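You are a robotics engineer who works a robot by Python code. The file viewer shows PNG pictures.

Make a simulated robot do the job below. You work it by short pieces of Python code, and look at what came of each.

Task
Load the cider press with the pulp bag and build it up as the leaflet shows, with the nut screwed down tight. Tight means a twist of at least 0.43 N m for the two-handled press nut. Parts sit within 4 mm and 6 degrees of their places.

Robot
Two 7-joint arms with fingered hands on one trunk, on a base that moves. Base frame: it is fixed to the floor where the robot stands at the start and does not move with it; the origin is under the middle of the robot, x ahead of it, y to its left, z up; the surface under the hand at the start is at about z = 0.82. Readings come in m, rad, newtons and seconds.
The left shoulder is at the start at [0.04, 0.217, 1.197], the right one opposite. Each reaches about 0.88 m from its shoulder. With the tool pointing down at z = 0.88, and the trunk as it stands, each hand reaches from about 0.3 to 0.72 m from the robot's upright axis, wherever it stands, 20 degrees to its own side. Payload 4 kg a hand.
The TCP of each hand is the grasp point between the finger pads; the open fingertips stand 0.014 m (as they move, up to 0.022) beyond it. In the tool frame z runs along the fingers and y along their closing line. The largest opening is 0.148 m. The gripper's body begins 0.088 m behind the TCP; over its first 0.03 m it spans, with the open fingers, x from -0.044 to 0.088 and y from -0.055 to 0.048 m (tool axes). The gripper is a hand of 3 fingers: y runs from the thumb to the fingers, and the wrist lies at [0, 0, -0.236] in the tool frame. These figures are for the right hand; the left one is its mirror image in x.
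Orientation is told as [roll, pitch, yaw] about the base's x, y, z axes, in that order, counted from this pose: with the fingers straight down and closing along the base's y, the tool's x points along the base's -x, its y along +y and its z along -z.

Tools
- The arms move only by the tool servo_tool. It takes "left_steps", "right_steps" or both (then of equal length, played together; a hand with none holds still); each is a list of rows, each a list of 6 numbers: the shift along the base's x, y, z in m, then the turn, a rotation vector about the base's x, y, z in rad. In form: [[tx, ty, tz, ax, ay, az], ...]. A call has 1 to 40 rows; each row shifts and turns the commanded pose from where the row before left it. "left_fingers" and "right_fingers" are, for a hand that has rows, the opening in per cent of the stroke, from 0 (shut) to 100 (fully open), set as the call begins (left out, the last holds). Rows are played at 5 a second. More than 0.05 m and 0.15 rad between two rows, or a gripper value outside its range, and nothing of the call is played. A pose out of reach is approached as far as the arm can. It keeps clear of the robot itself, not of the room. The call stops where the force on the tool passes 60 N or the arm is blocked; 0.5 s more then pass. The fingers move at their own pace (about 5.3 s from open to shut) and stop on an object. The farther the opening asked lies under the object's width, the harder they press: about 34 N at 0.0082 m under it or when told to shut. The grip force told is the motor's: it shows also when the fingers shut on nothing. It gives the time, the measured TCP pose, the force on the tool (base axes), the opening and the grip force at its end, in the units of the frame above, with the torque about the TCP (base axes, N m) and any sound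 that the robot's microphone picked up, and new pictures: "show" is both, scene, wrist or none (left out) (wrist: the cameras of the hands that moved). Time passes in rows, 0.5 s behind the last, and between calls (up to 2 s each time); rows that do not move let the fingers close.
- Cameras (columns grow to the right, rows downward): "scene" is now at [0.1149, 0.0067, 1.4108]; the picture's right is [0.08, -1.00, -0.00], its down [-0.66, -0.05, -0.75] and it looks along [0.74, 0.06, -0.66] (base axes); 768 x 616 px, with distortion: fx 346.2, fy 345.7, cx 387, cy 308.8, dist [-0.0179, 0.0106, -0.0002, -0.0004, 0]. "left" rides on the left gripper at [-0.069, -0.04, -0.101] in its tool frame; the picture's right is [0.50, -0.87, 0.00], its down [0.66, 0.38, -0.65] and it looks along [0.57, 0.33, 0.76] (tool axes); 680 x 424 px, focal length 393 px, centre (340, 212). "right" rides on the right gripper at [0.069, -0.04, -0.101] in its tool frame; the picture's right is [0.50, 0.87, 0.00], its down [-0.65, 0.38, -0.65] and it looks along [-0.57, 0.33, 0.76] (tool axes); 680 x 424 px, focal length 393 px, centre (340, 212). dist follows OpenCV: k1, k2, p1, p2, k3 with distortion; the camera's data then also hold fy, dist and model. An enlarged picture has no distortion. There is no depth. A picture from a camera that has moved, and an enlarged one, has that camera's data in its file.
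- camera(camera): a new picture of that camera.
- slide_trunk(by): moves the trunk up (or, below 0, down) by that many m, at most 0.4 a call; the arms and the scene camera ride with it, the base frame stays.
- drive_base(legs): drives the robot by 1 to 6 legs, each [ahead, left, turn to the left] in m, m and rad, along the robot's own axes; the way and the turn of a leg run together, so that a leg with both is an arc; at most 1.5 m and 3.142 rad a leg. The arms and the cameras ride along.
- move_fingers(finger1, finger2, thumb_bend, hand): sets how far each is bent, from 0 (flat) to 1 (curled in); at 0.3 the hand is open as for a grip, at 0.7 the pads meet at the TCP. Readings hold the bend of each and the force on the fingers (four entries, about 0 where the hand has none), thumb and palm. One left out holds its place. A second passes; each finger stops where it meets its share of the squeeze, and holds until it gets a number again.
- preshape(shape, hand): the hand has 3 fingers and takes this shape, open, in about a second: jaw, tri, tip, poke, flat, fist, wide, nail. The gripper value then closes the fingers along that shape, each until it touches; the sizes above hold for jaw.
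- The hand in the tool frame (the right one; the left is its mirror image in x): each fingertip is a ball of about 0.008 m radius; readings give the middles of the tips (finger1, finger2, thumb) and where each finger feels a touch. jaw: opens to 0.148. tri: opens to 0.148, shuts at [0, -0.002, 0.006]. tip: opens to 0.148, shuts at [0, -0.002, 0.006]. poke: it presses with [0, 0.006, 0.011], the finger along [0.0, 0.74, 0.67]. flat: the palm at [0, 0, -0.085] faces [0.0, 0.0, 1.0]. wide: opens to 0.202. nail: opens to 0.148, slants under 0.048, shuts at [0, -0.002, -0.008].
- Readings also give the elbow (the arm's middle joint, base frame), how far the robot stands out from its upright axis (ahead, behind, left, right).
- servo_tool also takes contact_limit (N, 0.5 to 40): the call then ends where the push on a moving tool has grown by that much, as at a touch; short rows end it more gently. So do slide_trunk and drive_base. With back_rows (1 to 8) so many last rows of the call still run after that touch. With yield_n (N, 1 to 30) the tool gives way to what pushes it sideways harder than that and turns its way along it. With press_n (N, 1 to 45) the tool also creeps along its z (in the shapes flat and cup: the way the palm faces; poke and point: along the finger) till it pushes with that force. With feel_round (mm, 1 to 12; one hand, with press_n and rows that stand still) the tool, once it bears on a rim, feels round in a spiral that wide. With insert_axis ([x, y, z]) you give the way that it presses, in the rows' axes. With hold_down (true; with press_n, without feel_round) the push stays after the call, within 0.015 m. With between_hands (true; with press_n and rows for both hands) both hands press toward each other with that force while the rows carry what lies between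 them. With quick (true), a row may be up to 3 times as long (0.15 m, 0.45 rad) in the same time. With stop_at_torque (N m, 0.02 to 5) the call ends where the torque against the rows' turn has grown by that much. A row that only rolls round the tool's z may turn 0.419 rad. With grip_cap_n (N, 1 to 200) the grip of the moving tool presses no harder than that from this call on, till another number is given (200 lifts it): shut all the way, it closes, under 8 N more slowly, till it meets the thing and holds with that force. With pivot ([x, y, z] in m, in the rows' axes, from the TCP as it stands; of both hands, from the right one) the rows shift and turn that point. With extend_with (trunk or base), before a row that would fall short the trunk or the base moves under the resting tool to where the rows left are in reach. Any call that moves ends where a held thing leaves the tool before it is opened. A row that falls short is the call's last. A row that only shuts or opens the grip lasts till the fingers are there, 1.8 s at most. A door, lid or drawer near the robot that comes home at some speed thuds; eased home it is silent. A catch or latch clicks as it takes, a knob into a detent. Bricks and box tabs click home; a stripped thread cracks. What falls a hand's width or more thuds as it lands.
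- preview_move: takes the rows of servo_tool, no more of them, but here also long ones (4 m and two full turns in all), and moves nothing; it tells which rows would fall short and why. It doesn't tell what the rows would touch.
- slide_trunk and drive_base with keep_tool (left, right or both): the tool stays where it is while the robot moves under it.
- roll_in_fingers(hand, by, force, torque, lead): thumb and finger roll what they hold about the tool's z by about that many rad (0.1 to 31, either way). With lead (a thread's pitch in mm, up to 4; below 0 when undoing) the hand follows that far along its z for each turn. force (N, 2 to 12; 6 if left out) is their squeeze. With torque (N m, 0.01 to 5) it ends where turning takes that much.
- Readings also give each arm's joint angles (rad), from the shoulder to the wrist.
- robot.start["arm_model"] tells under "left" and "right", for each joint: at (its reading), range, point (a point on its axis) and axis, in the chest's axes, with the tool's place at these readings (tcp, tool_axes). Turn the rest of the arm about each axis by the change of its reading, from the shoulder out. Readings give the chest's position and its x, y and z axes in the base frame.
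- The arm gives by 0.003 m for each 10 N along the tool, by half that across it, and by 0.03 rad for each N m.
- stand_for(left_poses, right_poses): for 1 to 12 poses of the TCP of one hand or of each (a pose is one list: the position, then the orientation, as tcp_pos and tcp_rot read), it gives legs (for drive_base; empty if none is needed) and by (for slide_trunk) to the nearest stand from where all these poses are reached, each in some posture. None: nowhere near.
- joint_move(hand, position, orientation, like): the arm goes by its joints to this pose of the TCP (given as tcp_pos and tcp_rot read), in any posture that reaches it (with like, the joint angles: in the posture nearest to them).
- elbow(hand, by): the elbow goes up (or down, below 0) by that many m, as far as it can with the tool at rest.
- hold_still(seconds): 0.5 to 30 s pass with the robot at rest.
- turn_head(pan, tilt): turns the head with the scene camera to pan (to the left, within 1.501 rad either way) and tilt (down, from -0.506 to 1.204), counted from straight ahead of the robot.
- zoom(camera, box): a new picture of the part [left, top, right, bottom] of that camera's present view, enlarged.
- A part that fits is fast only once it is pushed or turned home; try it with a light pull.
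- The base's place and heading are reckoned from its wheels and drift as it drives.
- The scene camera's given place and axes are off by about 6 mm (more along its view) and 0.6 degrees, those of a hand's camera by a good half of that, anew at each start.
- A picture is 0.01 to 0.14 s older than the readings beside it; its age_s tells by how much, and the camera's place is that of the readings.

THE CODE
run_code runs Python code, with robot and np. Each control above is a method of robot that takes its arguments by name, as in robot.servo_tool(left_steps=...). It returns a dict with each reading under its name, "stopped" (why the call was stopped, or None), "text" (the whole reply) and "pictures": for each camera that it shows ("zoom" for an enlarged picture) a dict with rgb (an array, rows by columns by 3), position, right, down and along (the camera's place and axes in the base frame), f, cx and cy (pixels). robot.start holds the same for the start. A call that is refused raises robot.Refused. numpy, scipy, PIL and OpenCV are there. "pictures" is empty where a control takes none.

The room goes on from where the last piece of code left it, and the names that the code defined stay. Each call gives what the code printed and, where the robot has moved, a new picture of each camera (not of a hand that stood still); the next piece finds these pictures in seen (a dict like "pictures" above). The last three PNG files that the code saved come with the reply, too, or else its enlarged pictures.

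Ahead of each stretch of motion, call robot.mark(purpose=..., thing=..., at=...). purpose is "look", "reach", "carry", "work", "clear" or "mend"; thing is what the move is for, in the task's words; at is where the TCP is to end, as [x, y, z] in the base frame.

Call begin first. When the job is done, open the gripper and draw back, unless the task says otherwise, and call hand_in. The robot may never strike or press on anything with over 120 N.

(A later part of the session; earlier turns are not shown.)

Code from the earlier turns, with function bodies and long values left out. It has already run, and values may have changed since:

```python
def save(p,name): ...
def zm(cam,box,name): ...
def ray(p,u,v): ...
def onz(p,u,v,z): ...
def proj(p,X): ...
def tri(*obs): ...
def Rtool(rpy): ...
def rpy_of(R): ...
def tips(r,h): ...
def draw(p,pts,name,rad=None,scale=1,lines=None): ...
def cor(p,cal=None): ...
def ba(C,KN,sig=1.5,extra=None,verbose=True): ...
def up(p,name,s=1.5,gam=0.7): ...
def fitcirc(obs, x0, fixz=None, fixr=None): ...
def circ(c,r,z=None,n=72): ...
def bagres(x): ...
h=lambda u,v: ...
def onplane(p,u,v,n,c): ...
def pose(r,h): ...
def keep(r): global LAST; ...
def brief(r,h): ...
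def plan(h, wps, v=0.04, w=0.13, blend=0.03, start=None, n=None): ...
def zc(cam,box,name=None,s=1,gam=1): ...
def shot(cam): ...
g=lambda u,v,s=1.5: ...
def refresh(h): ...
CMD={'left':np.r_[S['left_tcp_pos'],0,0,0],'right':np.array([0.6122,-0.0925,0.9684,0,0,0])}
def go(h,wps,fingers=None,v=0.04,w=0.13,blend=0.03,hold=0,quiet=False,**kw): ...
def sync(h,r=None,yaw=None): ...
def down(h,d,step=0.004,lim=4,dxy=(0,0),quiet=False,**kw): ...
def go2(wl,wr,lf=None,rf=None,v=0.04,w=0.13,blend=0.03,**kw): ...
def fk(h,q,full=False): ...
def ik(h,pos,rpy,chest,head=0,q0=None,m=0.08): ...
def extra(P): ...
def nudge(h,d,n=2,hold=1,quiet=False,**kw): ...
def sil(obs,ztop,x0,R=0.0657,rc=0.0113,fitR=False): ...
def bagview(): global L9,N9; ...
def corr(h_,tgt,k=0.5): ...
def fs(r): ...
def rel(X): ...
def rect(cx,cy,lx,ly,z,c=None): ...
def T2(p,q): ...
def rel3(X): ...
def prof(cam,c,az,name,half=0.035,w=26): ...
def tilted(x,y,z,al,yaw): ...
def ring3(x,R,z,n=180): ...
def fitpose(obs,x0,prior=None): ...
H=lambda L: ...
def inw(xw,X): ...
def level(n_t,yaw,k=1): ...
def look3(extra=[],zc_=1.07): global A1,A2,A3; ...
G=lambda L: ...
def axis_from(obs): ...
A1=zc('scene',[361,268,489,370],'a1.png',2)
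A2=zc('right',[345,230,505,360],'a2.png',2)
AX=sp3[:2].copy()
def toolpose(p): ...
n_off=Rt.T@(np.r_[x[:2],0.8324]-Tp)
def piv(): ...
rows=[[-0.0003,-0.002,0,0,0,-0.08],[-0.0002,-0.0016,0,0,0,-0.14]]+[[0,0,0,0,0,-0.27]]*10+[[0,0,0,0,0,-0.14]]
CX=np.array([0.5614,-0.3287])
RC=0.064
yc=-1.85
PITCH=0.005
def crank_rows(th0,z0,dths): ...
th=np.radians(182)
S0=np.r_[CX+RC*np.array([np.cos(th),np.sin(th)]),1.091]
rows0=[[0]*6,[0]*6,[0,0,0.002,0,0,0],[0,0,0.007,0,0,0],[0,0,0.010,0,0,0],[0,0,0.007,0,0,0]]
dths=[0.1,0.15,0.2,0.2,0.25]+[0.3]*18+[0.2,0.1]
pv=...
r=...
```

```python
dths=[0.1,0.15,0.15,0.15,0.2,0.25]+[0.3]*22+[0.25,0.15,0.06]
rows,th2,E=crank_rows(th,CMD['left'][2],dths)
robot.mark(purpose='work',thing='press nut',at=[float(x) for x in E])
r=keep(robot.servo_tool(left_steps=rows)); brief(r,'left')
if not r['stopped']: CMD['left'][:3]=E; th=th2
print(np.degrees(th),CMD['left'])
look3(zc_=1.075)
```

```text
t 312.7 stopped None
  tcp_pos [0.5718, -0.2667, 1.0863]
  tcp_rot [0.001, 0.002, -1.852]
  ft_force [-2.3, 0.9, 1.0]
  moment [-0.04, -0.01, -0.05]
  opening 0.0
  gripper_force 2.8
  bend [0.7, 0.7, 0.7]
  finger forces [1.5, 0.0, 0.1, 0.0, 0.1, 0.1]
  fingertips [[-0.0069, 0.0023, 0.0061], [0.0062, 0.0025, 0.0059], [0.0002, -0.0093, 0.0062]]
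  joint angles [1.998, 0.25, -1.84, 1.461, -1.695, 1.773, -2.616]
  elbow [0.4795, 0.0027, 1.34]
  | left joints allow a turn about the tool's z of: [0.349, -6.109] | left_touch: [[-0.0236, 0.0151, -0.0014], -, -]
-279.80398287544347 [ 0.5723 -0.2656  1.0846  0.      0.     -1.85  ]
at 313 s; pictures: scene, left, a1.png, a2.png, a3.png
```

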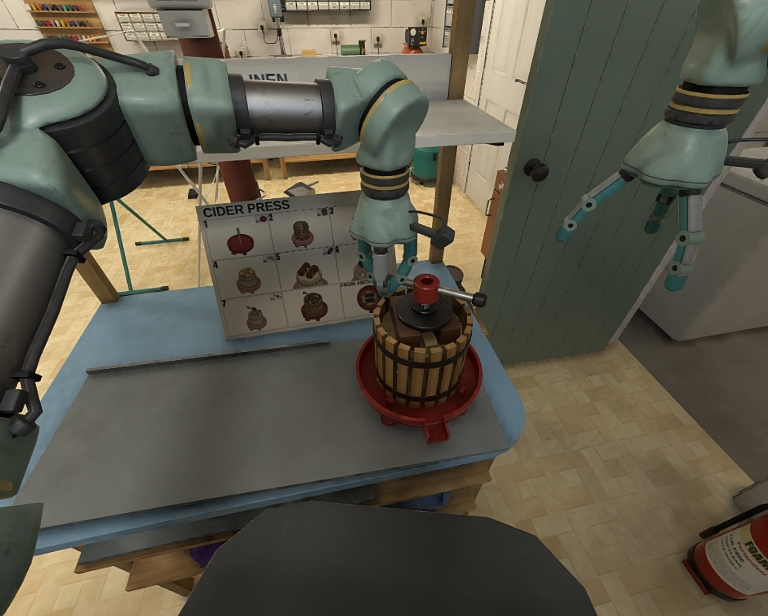

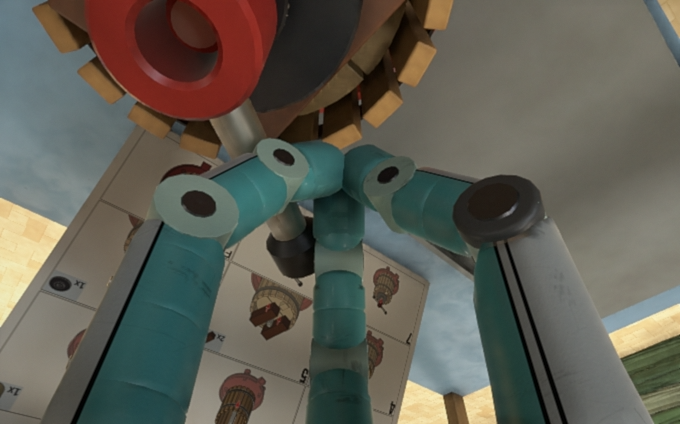

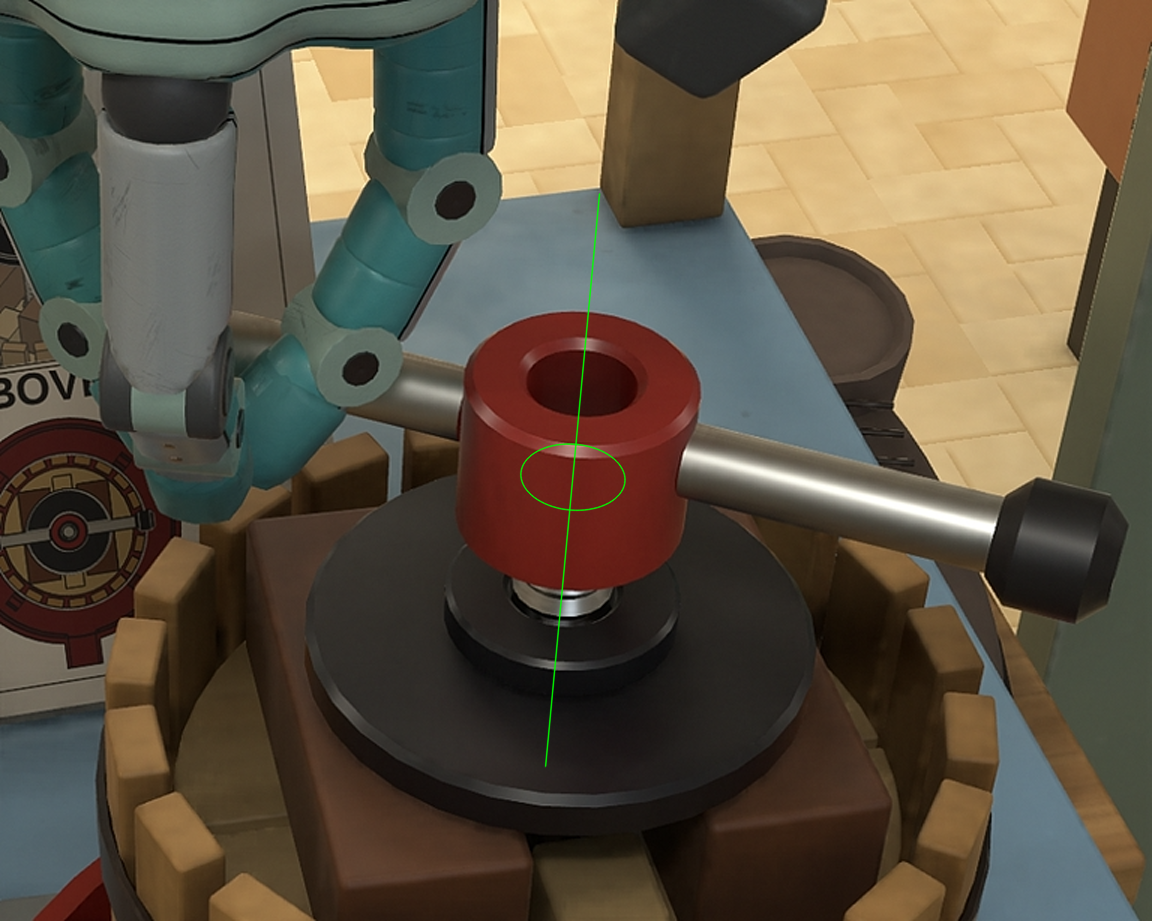

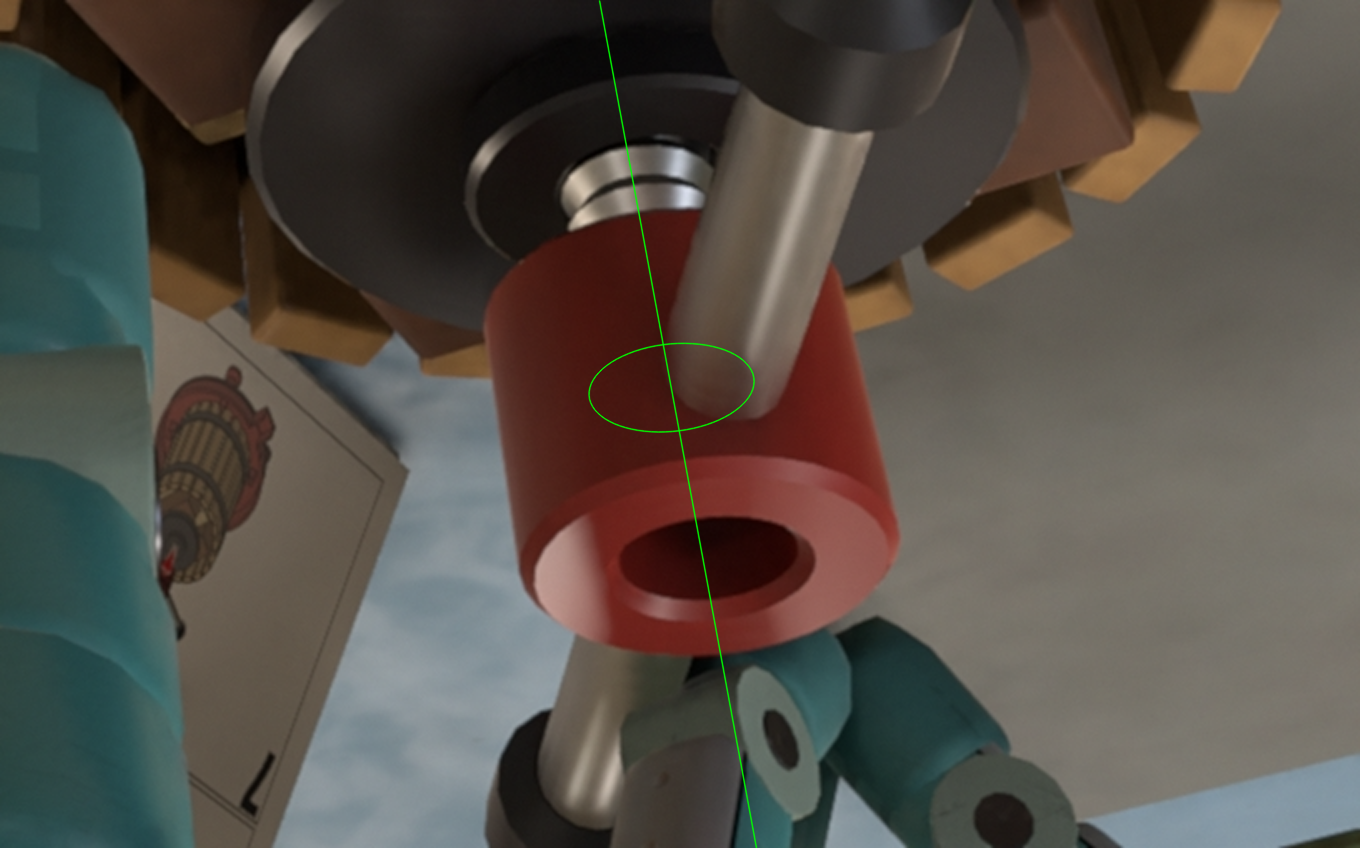

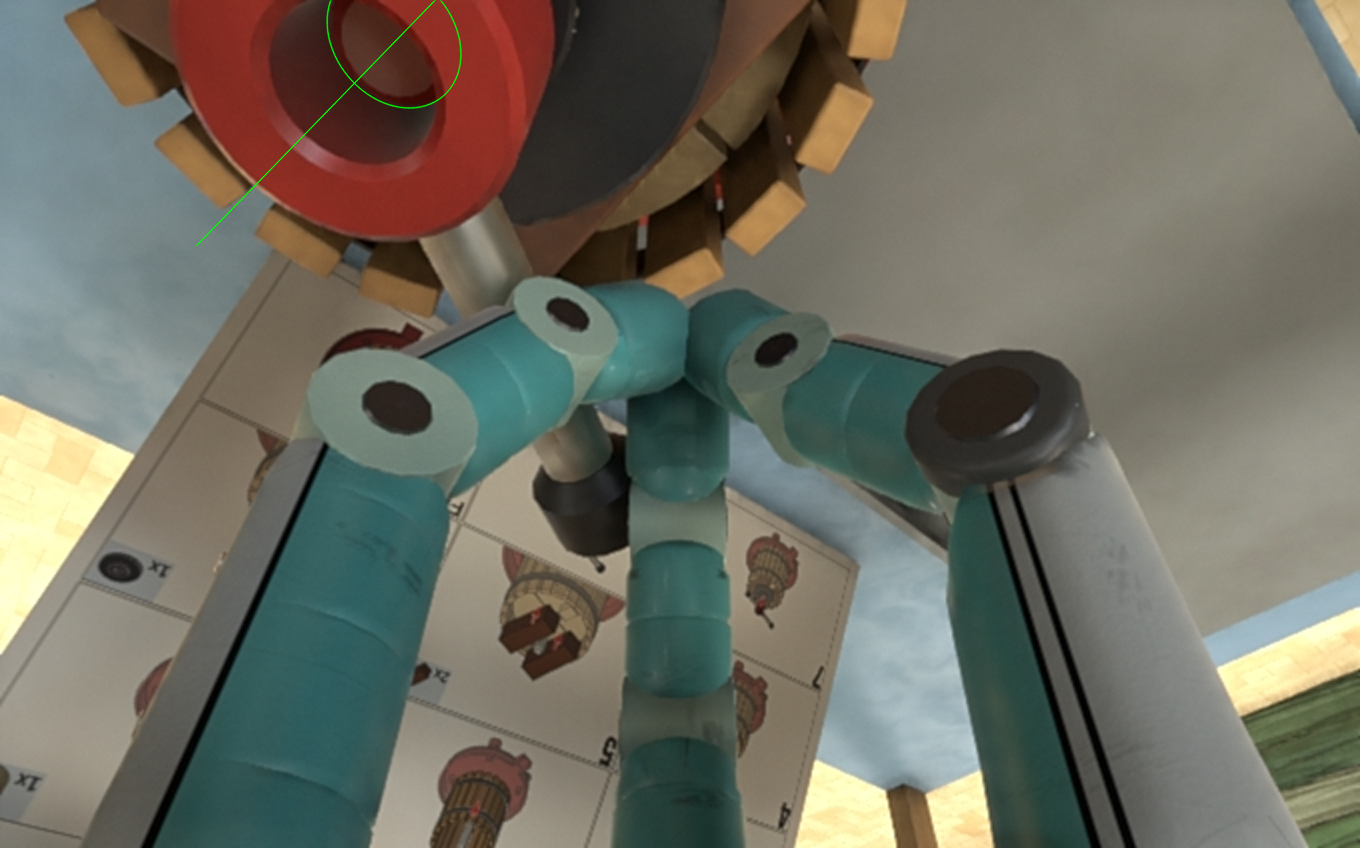

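```python
def oncyl(p,uv,R,c=None):
    c=AX if c is None else c
    o,d=ray(cor(p),*uv); o2=o[:2]-c; a=d[:2]@d[:2]; b=2*o2@d[:2]; cc=o2@o2-R*R
    t=(-b-np.sqrt(b*b-4*a*cc))/(2*a); return o+t*d
print('scene: nut bottom',oncyl(A1,g(565,590),0.020)[2],'boss top',oncyl(A1,g(558,663),0.020)[2],'nut top',oncyl(A1,g(577,446),0.018)[2])
print('right: nut bottom',oncyl(A2,h(640,212),0.020)[2],'boss top',oncyl(A2,h(616,91),0.020)[2],'nut top',oncyl(A2,h(690,481),0.018)[2])
k=onz(cor(A1),*g(1060,550),1.0805); print(np.degrees(np.arctan2(*(k[:2]-AX)[::-1])),np.hypot(*(k[:2]-AX)))
```

```text
scene: nut bottom 1.0623386348408448 boss top 1.045292617527639 nut top 1.0922914762658167
right: nut bottom 1.0615551980678708 boss top 1.0458305603283375 nut top 1.0920031701414372
-119.65792261688127 0.08266087329168433
at 313 s; pictures: none, as the robot has not moved
```

```python
n=52; ramp=[0.1,0.2,0.28]; tail=[0.28,0.2,0.12,0.06]
mid=(6*np.pi-sum(ramp)-sum(tail))/n; print(mid)
rows,th2,E=crank_rows(th,CMD['left'][2],ramp+[mid]*n+tail)
robot.mark(purpose='work',thing='press nut',at=[float(x) for x in E])
for part in (rows[:40],rows[40:]):
    r=keep(robot.servo_tool(left_steps=part)); print(r['t'],r['stopped'],r['left_tcp_pos'],r['left_ft_force'])
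    if r['stopped'] or np.linalg.norm(r['left_ft_force'])>7: break
else: CMD['left'][:3]=E; th=th2
brief(r,'left'); print(np.degrees(th),CMD['left'])
look3(zc_=1.06)
```

```text
0.3386453061834377
321.2 None [0.6026, -0.2802, 1.0756] [-1.5, 0.8, 2.1]
325.6 None [0.5638, -0.2666, 1.0742] [-16.9, -4.2, 10.7]
t 325.6 stopped None
  tcp_pos [0.5638, -0.2666, 1.0742]
  tcp_rot [-0.004, 0.001, -1.857]
  ft_force [-16.9, -4.2, 10.7]
  moment [0.17, -0.1, -0.09]
  opening 0.0031
  gripper_force 3.3
  bend [0.7, 0.75, 0.68]
  finger forces [0.0, 31.1, 0.0, 0.0, 0.1, 0.1]
  fingertips [[-0.0115, -0.0026, 0.0047], [-0.001, -0.0019, 0.0007], [0.0011, -0.0127, 0.0067]]
  joint angles [1.99, 0.253, -1.862, 1.489, -1.676, 1.728, -2.588]
  elbow [0.4809, 0.0044, 1.3358]
  | left joints allow a turn about the tool's z of: [0.349, -6.109] | left_touch: [-, [0.0022, -0.0017, 0.0041], -]
-279.80398287544347 [ 0.5723 -0.2656  1.0846  0.      0.     -1.85  ]
at 326 s; pictures: scene, left, a1.png, a2.png, a3.png
```

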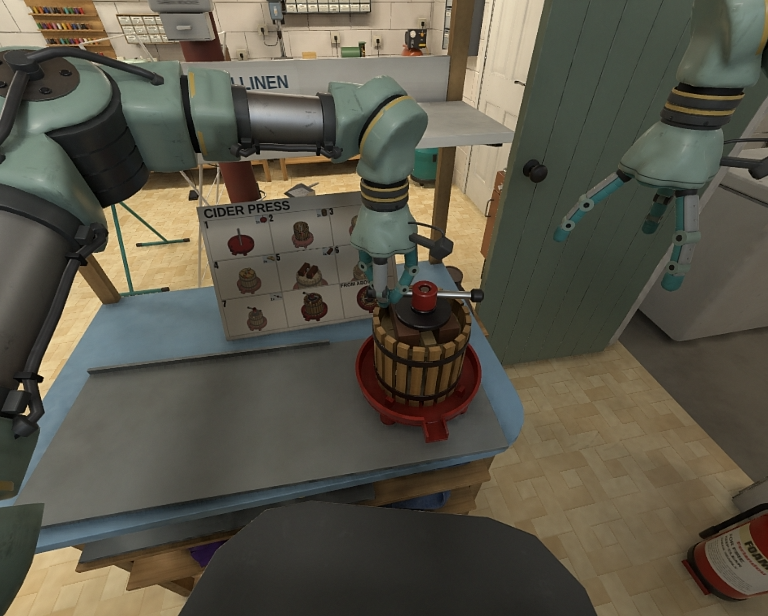

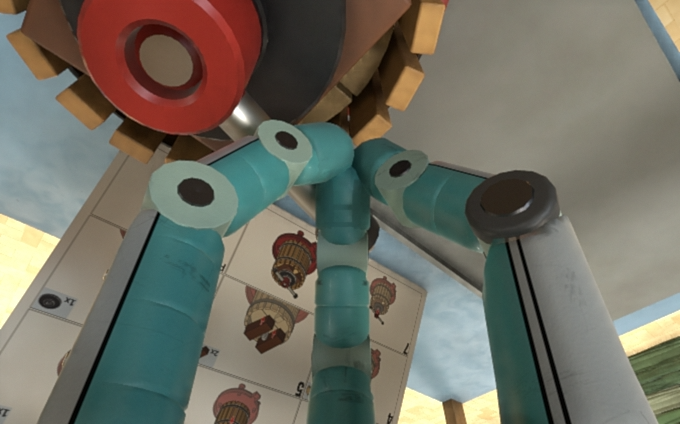

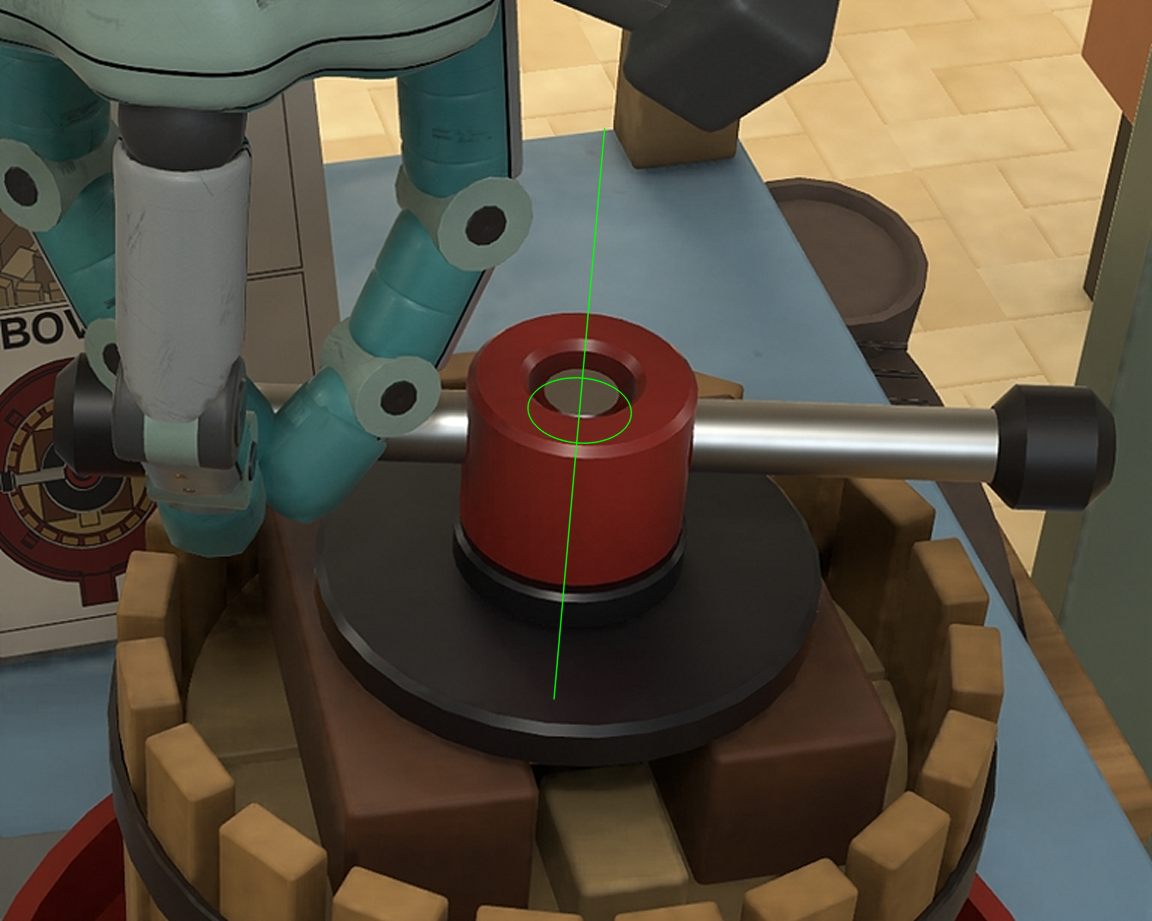

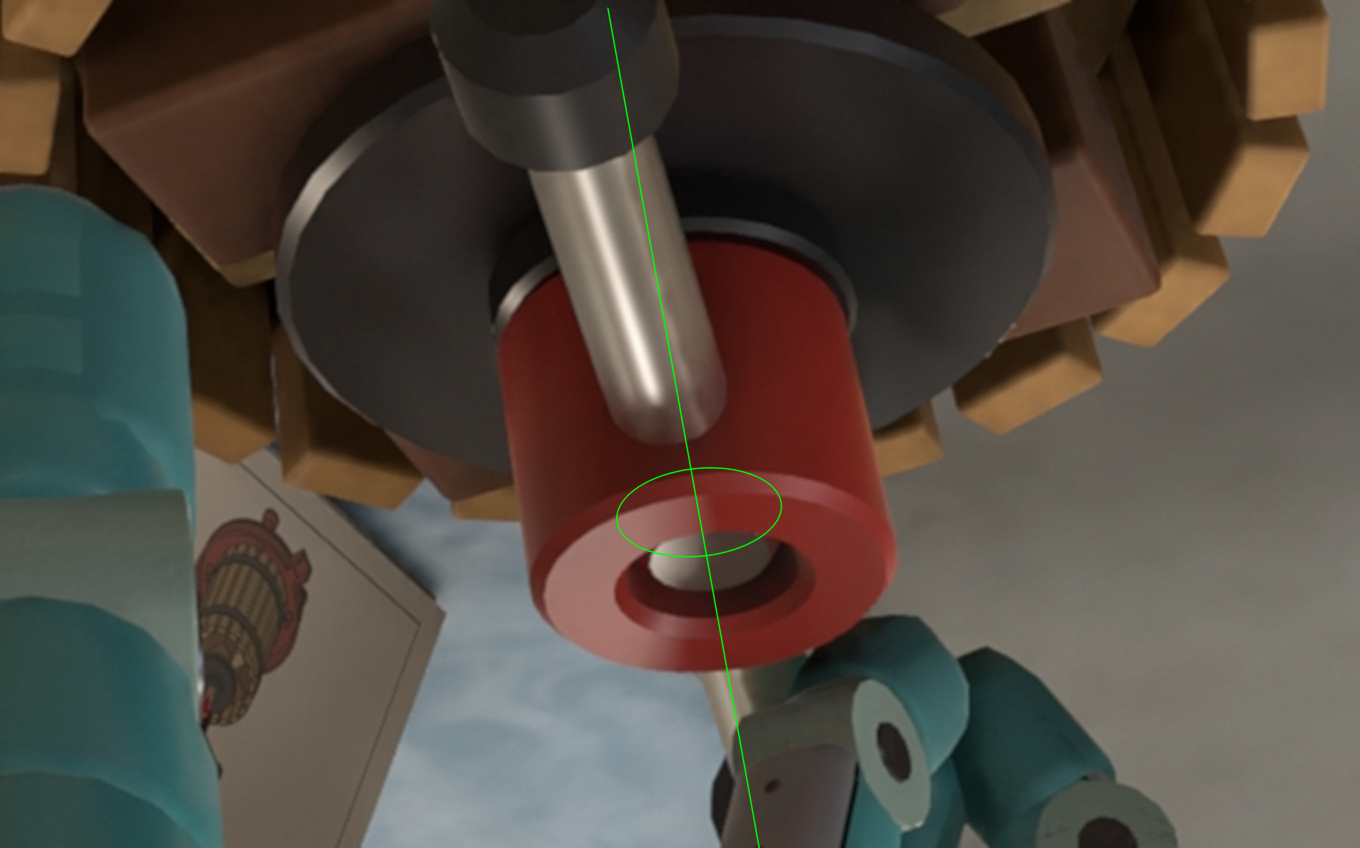

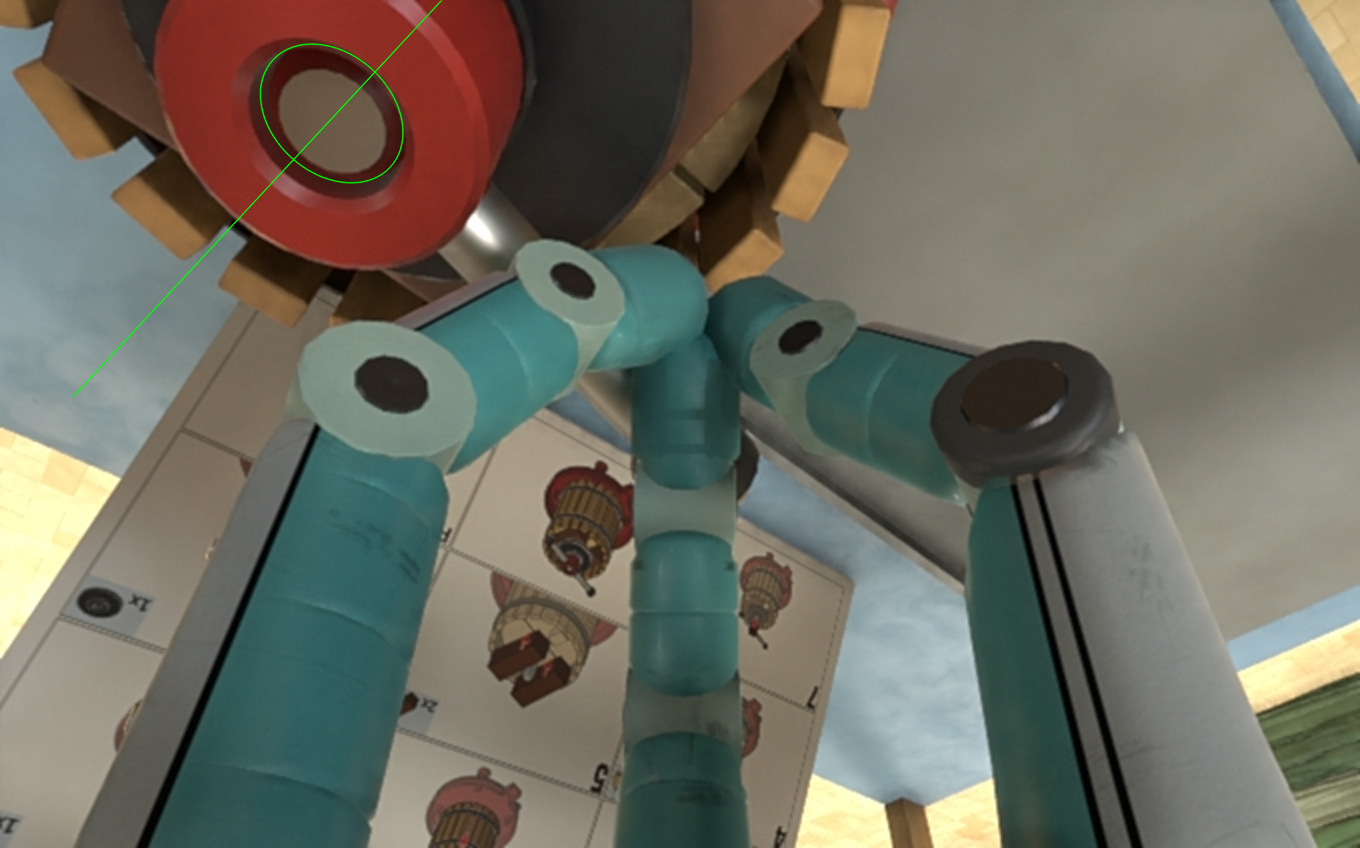

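```python
print(r['text'])
CMD['left'][:3]=E; th=th2
d=np.array(r['left_tcp_pos'][:2])-CX; F=r['left_ft_force']; print('torque about spindle',d[0]*F[1]-d[1]*F[0]+r['left_moment'][2])
uv=proj(cor(shot('scene')),np.array([[*AX,1.052]]))[0]; zc('scene',[uv[0]-32,uv[1]-25,uv[0]+32,uv[1]+25],'p1.png',1.5,0.55)
uv=proj(cor(shot('right')),np.array([[*AX,1.052]]))[0]; zc('right',[uv[0]-44,uv[1]-28,uv[0]+44,uv[1]+28],'p2.png',2,0.55)
zc('scene',[290,280,340,328],'p3.png',1.5,0.6)
```

```text
t: 325.6
left_tcp_pos: [0.5638, -0.2666, 1.0742]
left_tcp_rot: [-0.004, 0.001, -1.857]
left_ft_force: [-16.9, -4.2, 10.7]
left_moment: [0.17, -0.1, -0.09]
left_opening: 0.0031
left_gripper_force: 3.3
left_shape: wide
left_bend: [0.7, 0.75, 0.68]
left_finger forces: [0.0, 31.1, 0.0, 0.0, 0.1, 0.1]
left_fingertips: [[-0.0115, -0.0026, 0.0047], [-0.001, -0.0019, 0.0007], [0.0011, -0.0127, 0.0067]]
left_touch: [-, [0.0022, -0.0017, 0.0041], -]
left_joint angles: [1.99, 0.253, -1.862, 1.489, -1.676, 1.728, -2.588]
left_elbow: [0.4809, 0.0044, 1.3358]
right_tcp_pos: [0.5084, -0.5883, 1.1684]
right_tcp_rot: [0.003, 0.001, 0.545]
right_ft_force: [-0.3, 0.8, 0.0]
right_moment: [0.02, 0.0, -0.03]
right_opening: 0.1475
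right_gripper_force: 0.0
right_shape: jaw
right_bend: [0.3, 0.3, 0.3]
right_finger forces: [0.1, 0.0, 0.0, 0.1, 0.0, 0.0]
right_fingertips: [[0.0712, 0.0413, 0.006], [-0.0704, 0.0411, 0.0057], [-0.0005, -0.0819, 0.0059]]
right_joint angles: [2.117, 0.705, -1.827, 1.384, -1.958, 2.19, 0.691]
right_elbow: [0.2499, -0.6739, 1.3452]
left joints allow a turn about the tool's z of: [0.349, -6.109]
trunk travel left (down, up): [-0.368, 0.138]
robot x, y, heading: [0.056, -0.1879, -0.219]
stands out: [0.598, 0.276, 0.348, 0.51]
chest position: [0.0567, -0.192, 1.1968]
chest axes: [[0.9754, -0.2204, -0.0008], [0.2204, 0.9754, 0.0029], [0.0002, -0.003, 1.0]]
head pan, tilt: [0.08, 0.723]
torque about spindle 0.94941
at 326 s; pictures: p1.png, p2.png, p3.png
```

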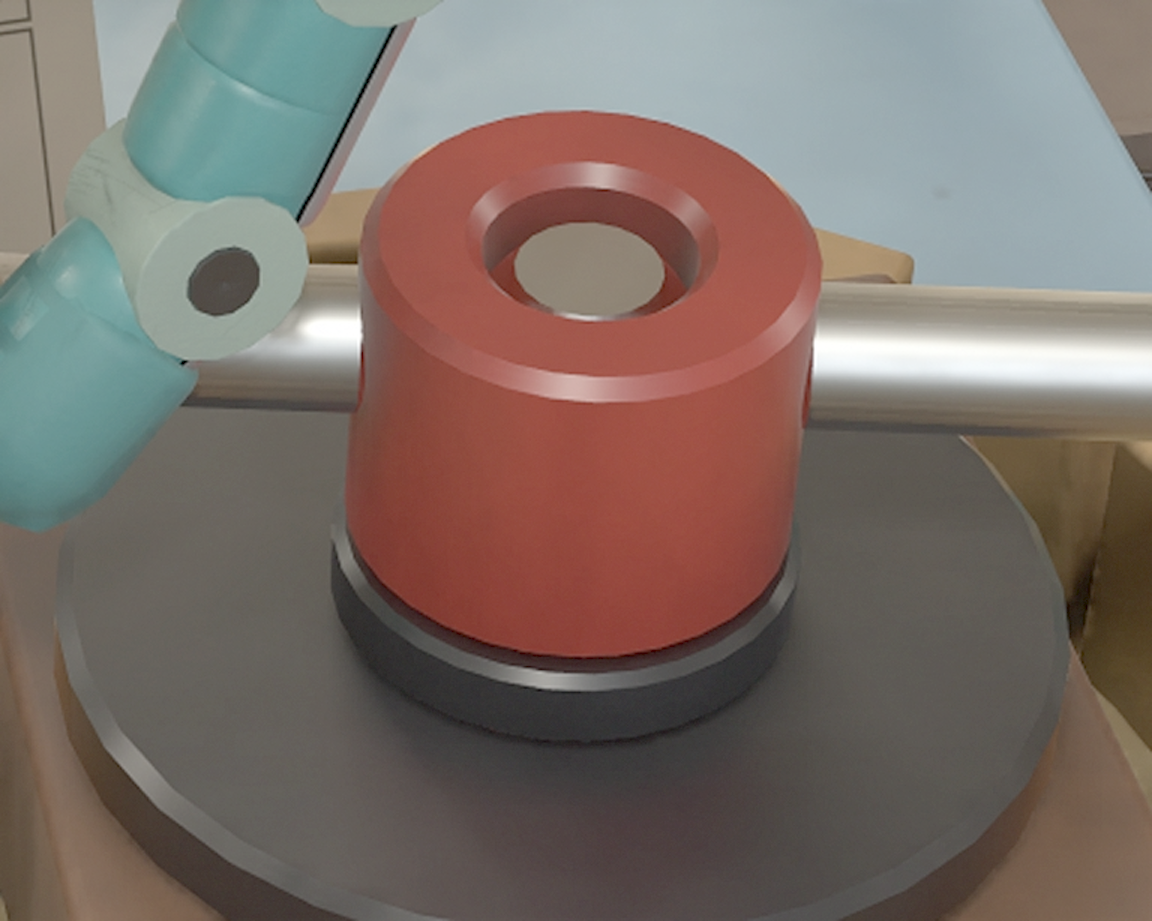

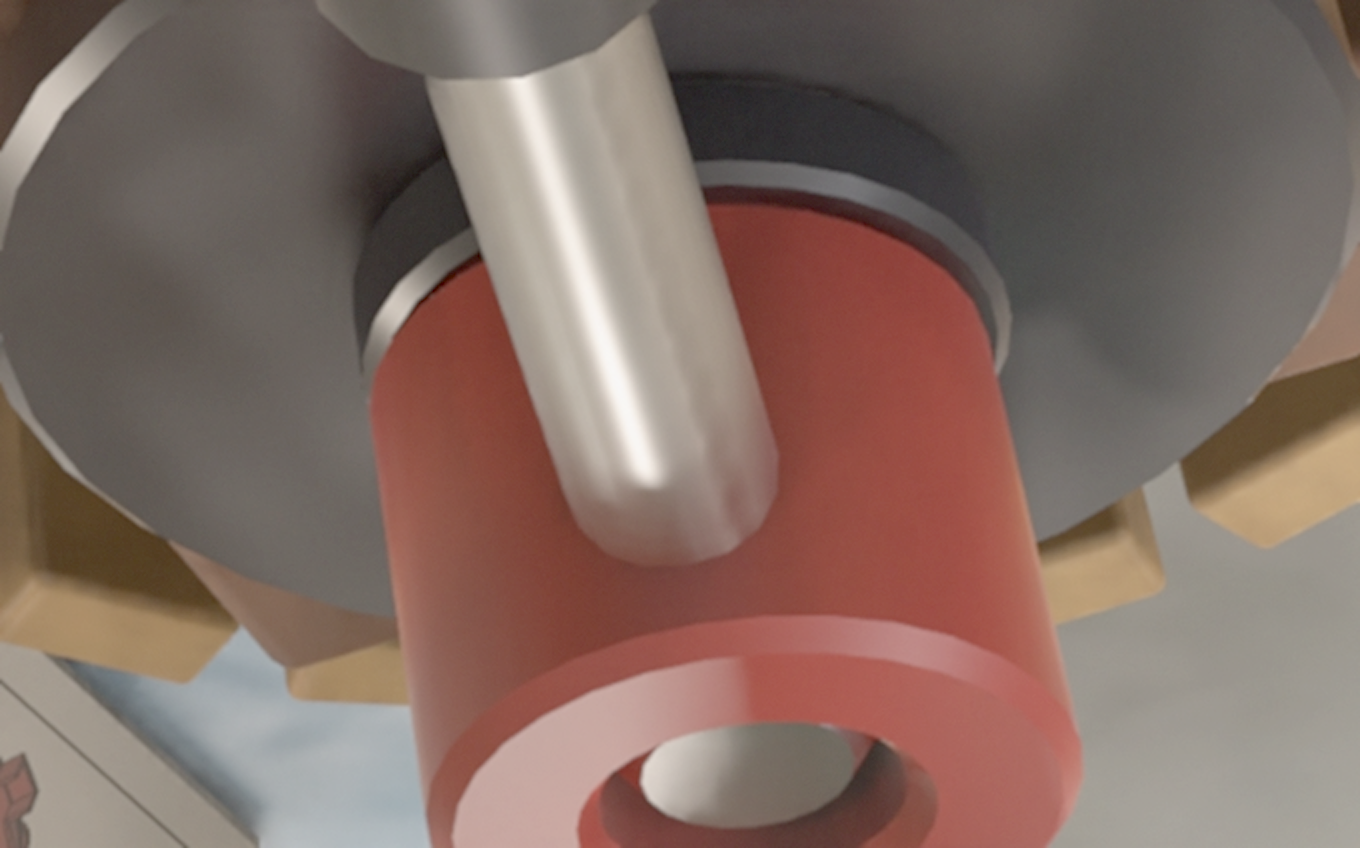

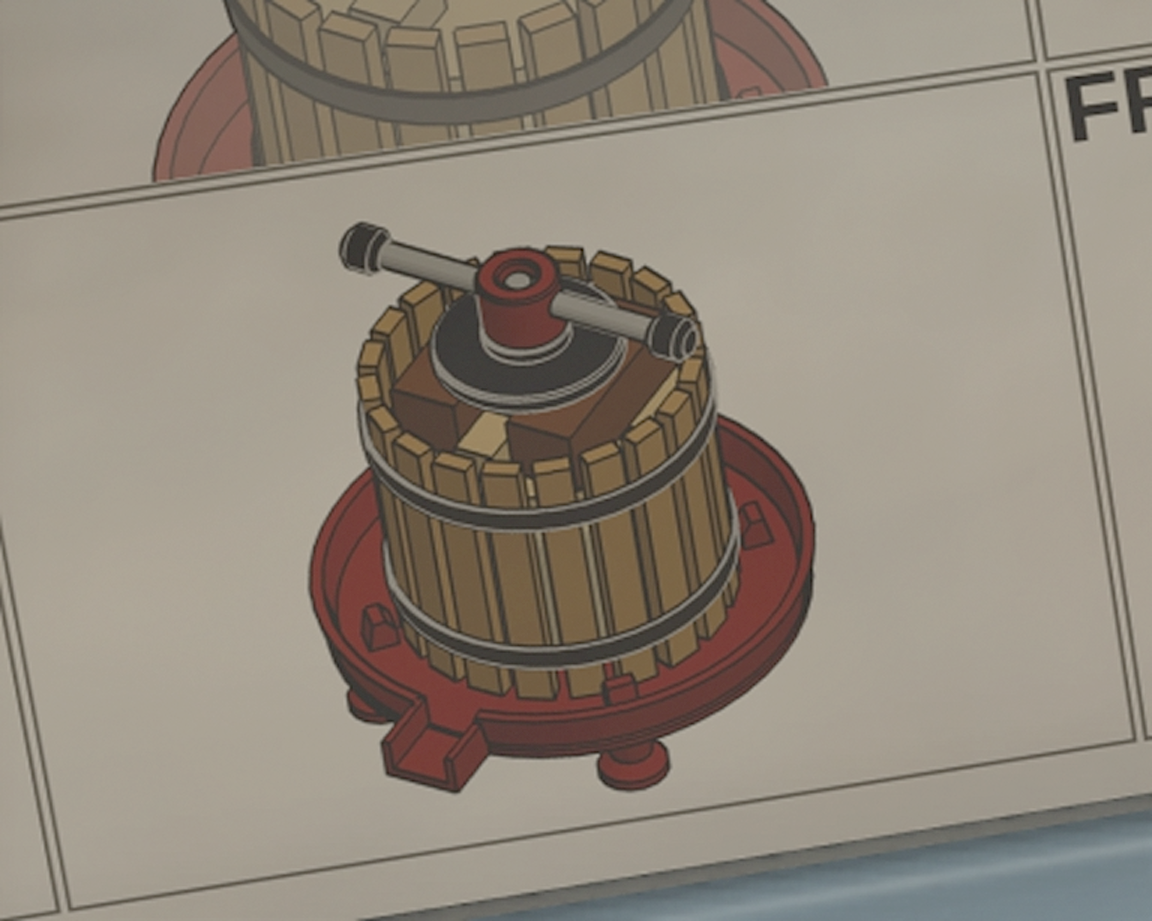

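```python
ZF1=zc('left',[262,255,322,295],'p1.png',2,0.8)
ZF2=zc('left',[352,268,412,328],'p2.png',2,0.8)
print('scene: nut lower edge',oncyl(A1,g(565,586),0.020)[2],'boss top',oncyl(A1,g(563,593),0.020)[2],'nut top',oncyl(A1,g(577,446),0.018)[2])
print('right: nut lower edge',oncyl(A2,h(705,240),0.020)[2],'boss top',oncyl(A2,h(705,231),0.020)[2],'nut top',oncyl(A2,h(696,495),0.018)[2])
```

```text
scene: nut lower edge 1.047350618452073 boss top 1.0456539975202725 nut top 1.07768707030742
right: nut lower edge 1.0493722615255394 boss top 1.0481619084441753 nut top 1.0795906546095548
at 326 s; pictures: p1.png, p2.png
```

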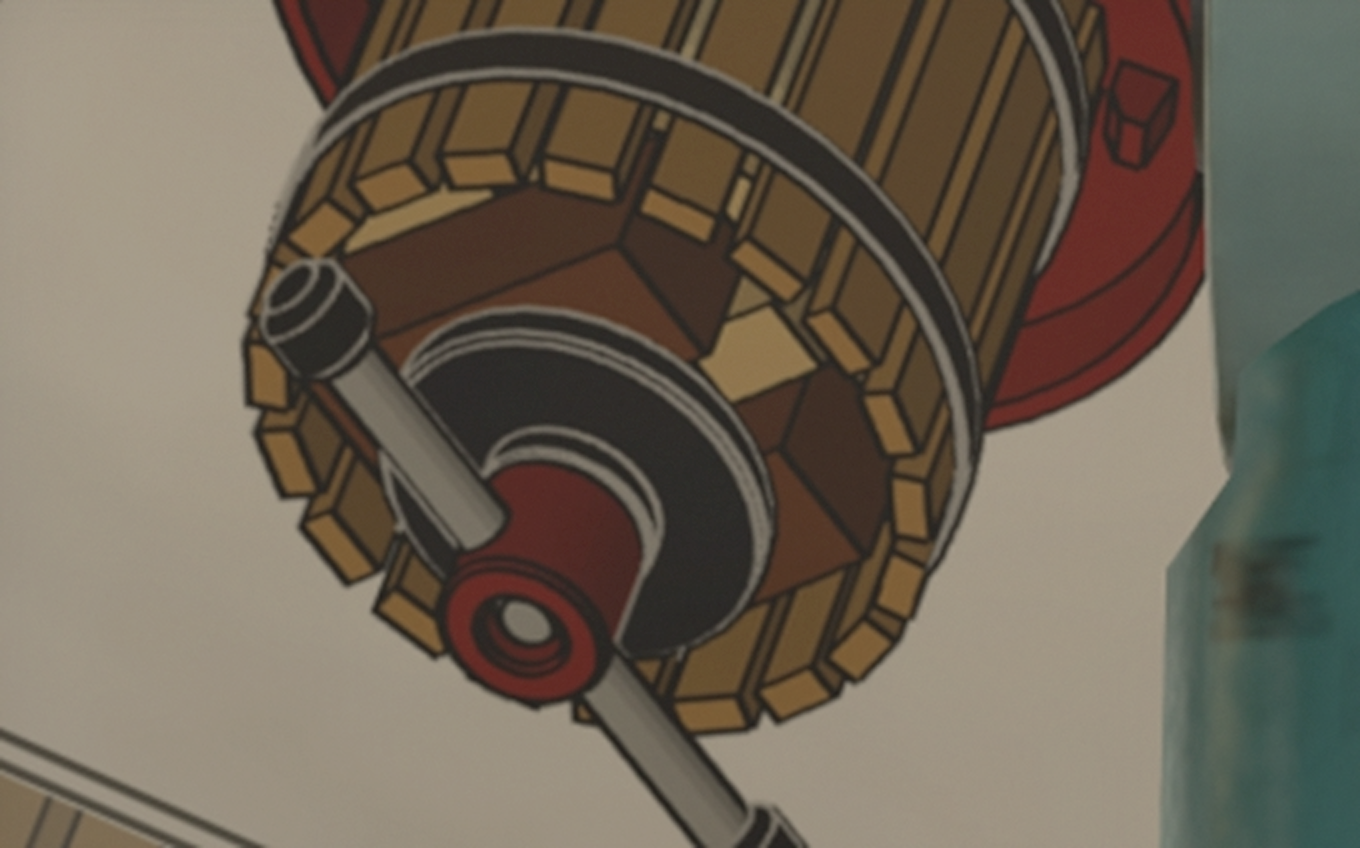

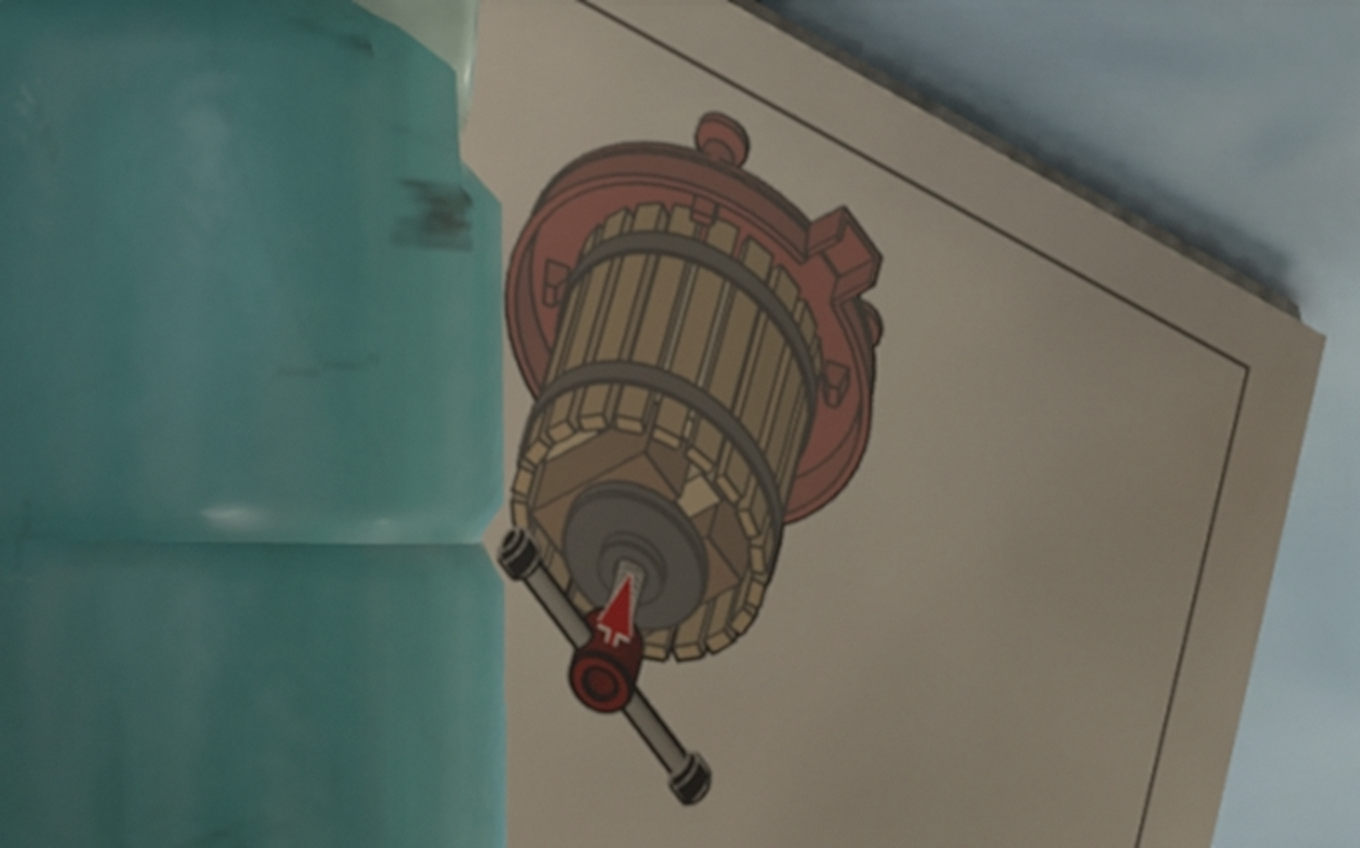

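```python
robot.mark(purpose='clear',thing='press nut',at=[0.47,-0.05,1.15])
TA1,TA2=A1,A2
rows=[[-0.006,0,0,0,0,0],[-0.010,0.001,0.001,0,0,0],[-0.010,0.002,0.004,0,0,0],[-0.008,0.003,0.009,0,0,0]]
r=keep(robot.servo_tool(left_steps=rows)); CMD['left']+=np.sum(rows,0); print(r['stopped'],r['left_ft_force'])
r=go('left',[[0.525,-0.235,1.135,yc],[0.47,-0.05,1.15,yc+0.8]],fingers=73,v=0.022,blend=0.02)
look3(zc_=1.06)
A1=zc('scene',[361,268,489,370],'a1.png',2); A2=zc('right',[345,230,505,360],'a2.png',2); A4=zc('scene',[345,270,495,450],'a3.png',2,0.7)
```

```text
None [0.6, 0.7, 0.3]
t 332.7 stopped None
  tcp_pos [0.4711, -0.0492, 1.1474]
  tcp_rot [0.002, -0.006, -1.047]
  ft_force [0.2, 0.7, 0.7]
  moment [0.03, -0.02, -0.01]
  opening 0.1466
  gripper_force 0.1
  bend [0.3, 0.3, 0.29]
  finger forces [0.0, 0.0, 0.0, 0.0, 0.0, 0.0]
  fingertips [[-0.0709, 0.0419, 0.006], [0.0698, 0.0409, 0.0058], [0.0002, -0.082, 0.0065]]
  joint angles [2.295, 0.864, -1.836, 2.11, -1.663, 1.941, -1.838]
  elbow [0.3957, 0.2271, 1.3629]
  | left joints allow a turn about the tool's z of: [1.047, -4.887]
  cmd [ 0.47 -0.05  1.15  0.    0.   -1.05]
at 333 s; pictures: scene, left, a1.png, a2.png, a3.png
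```

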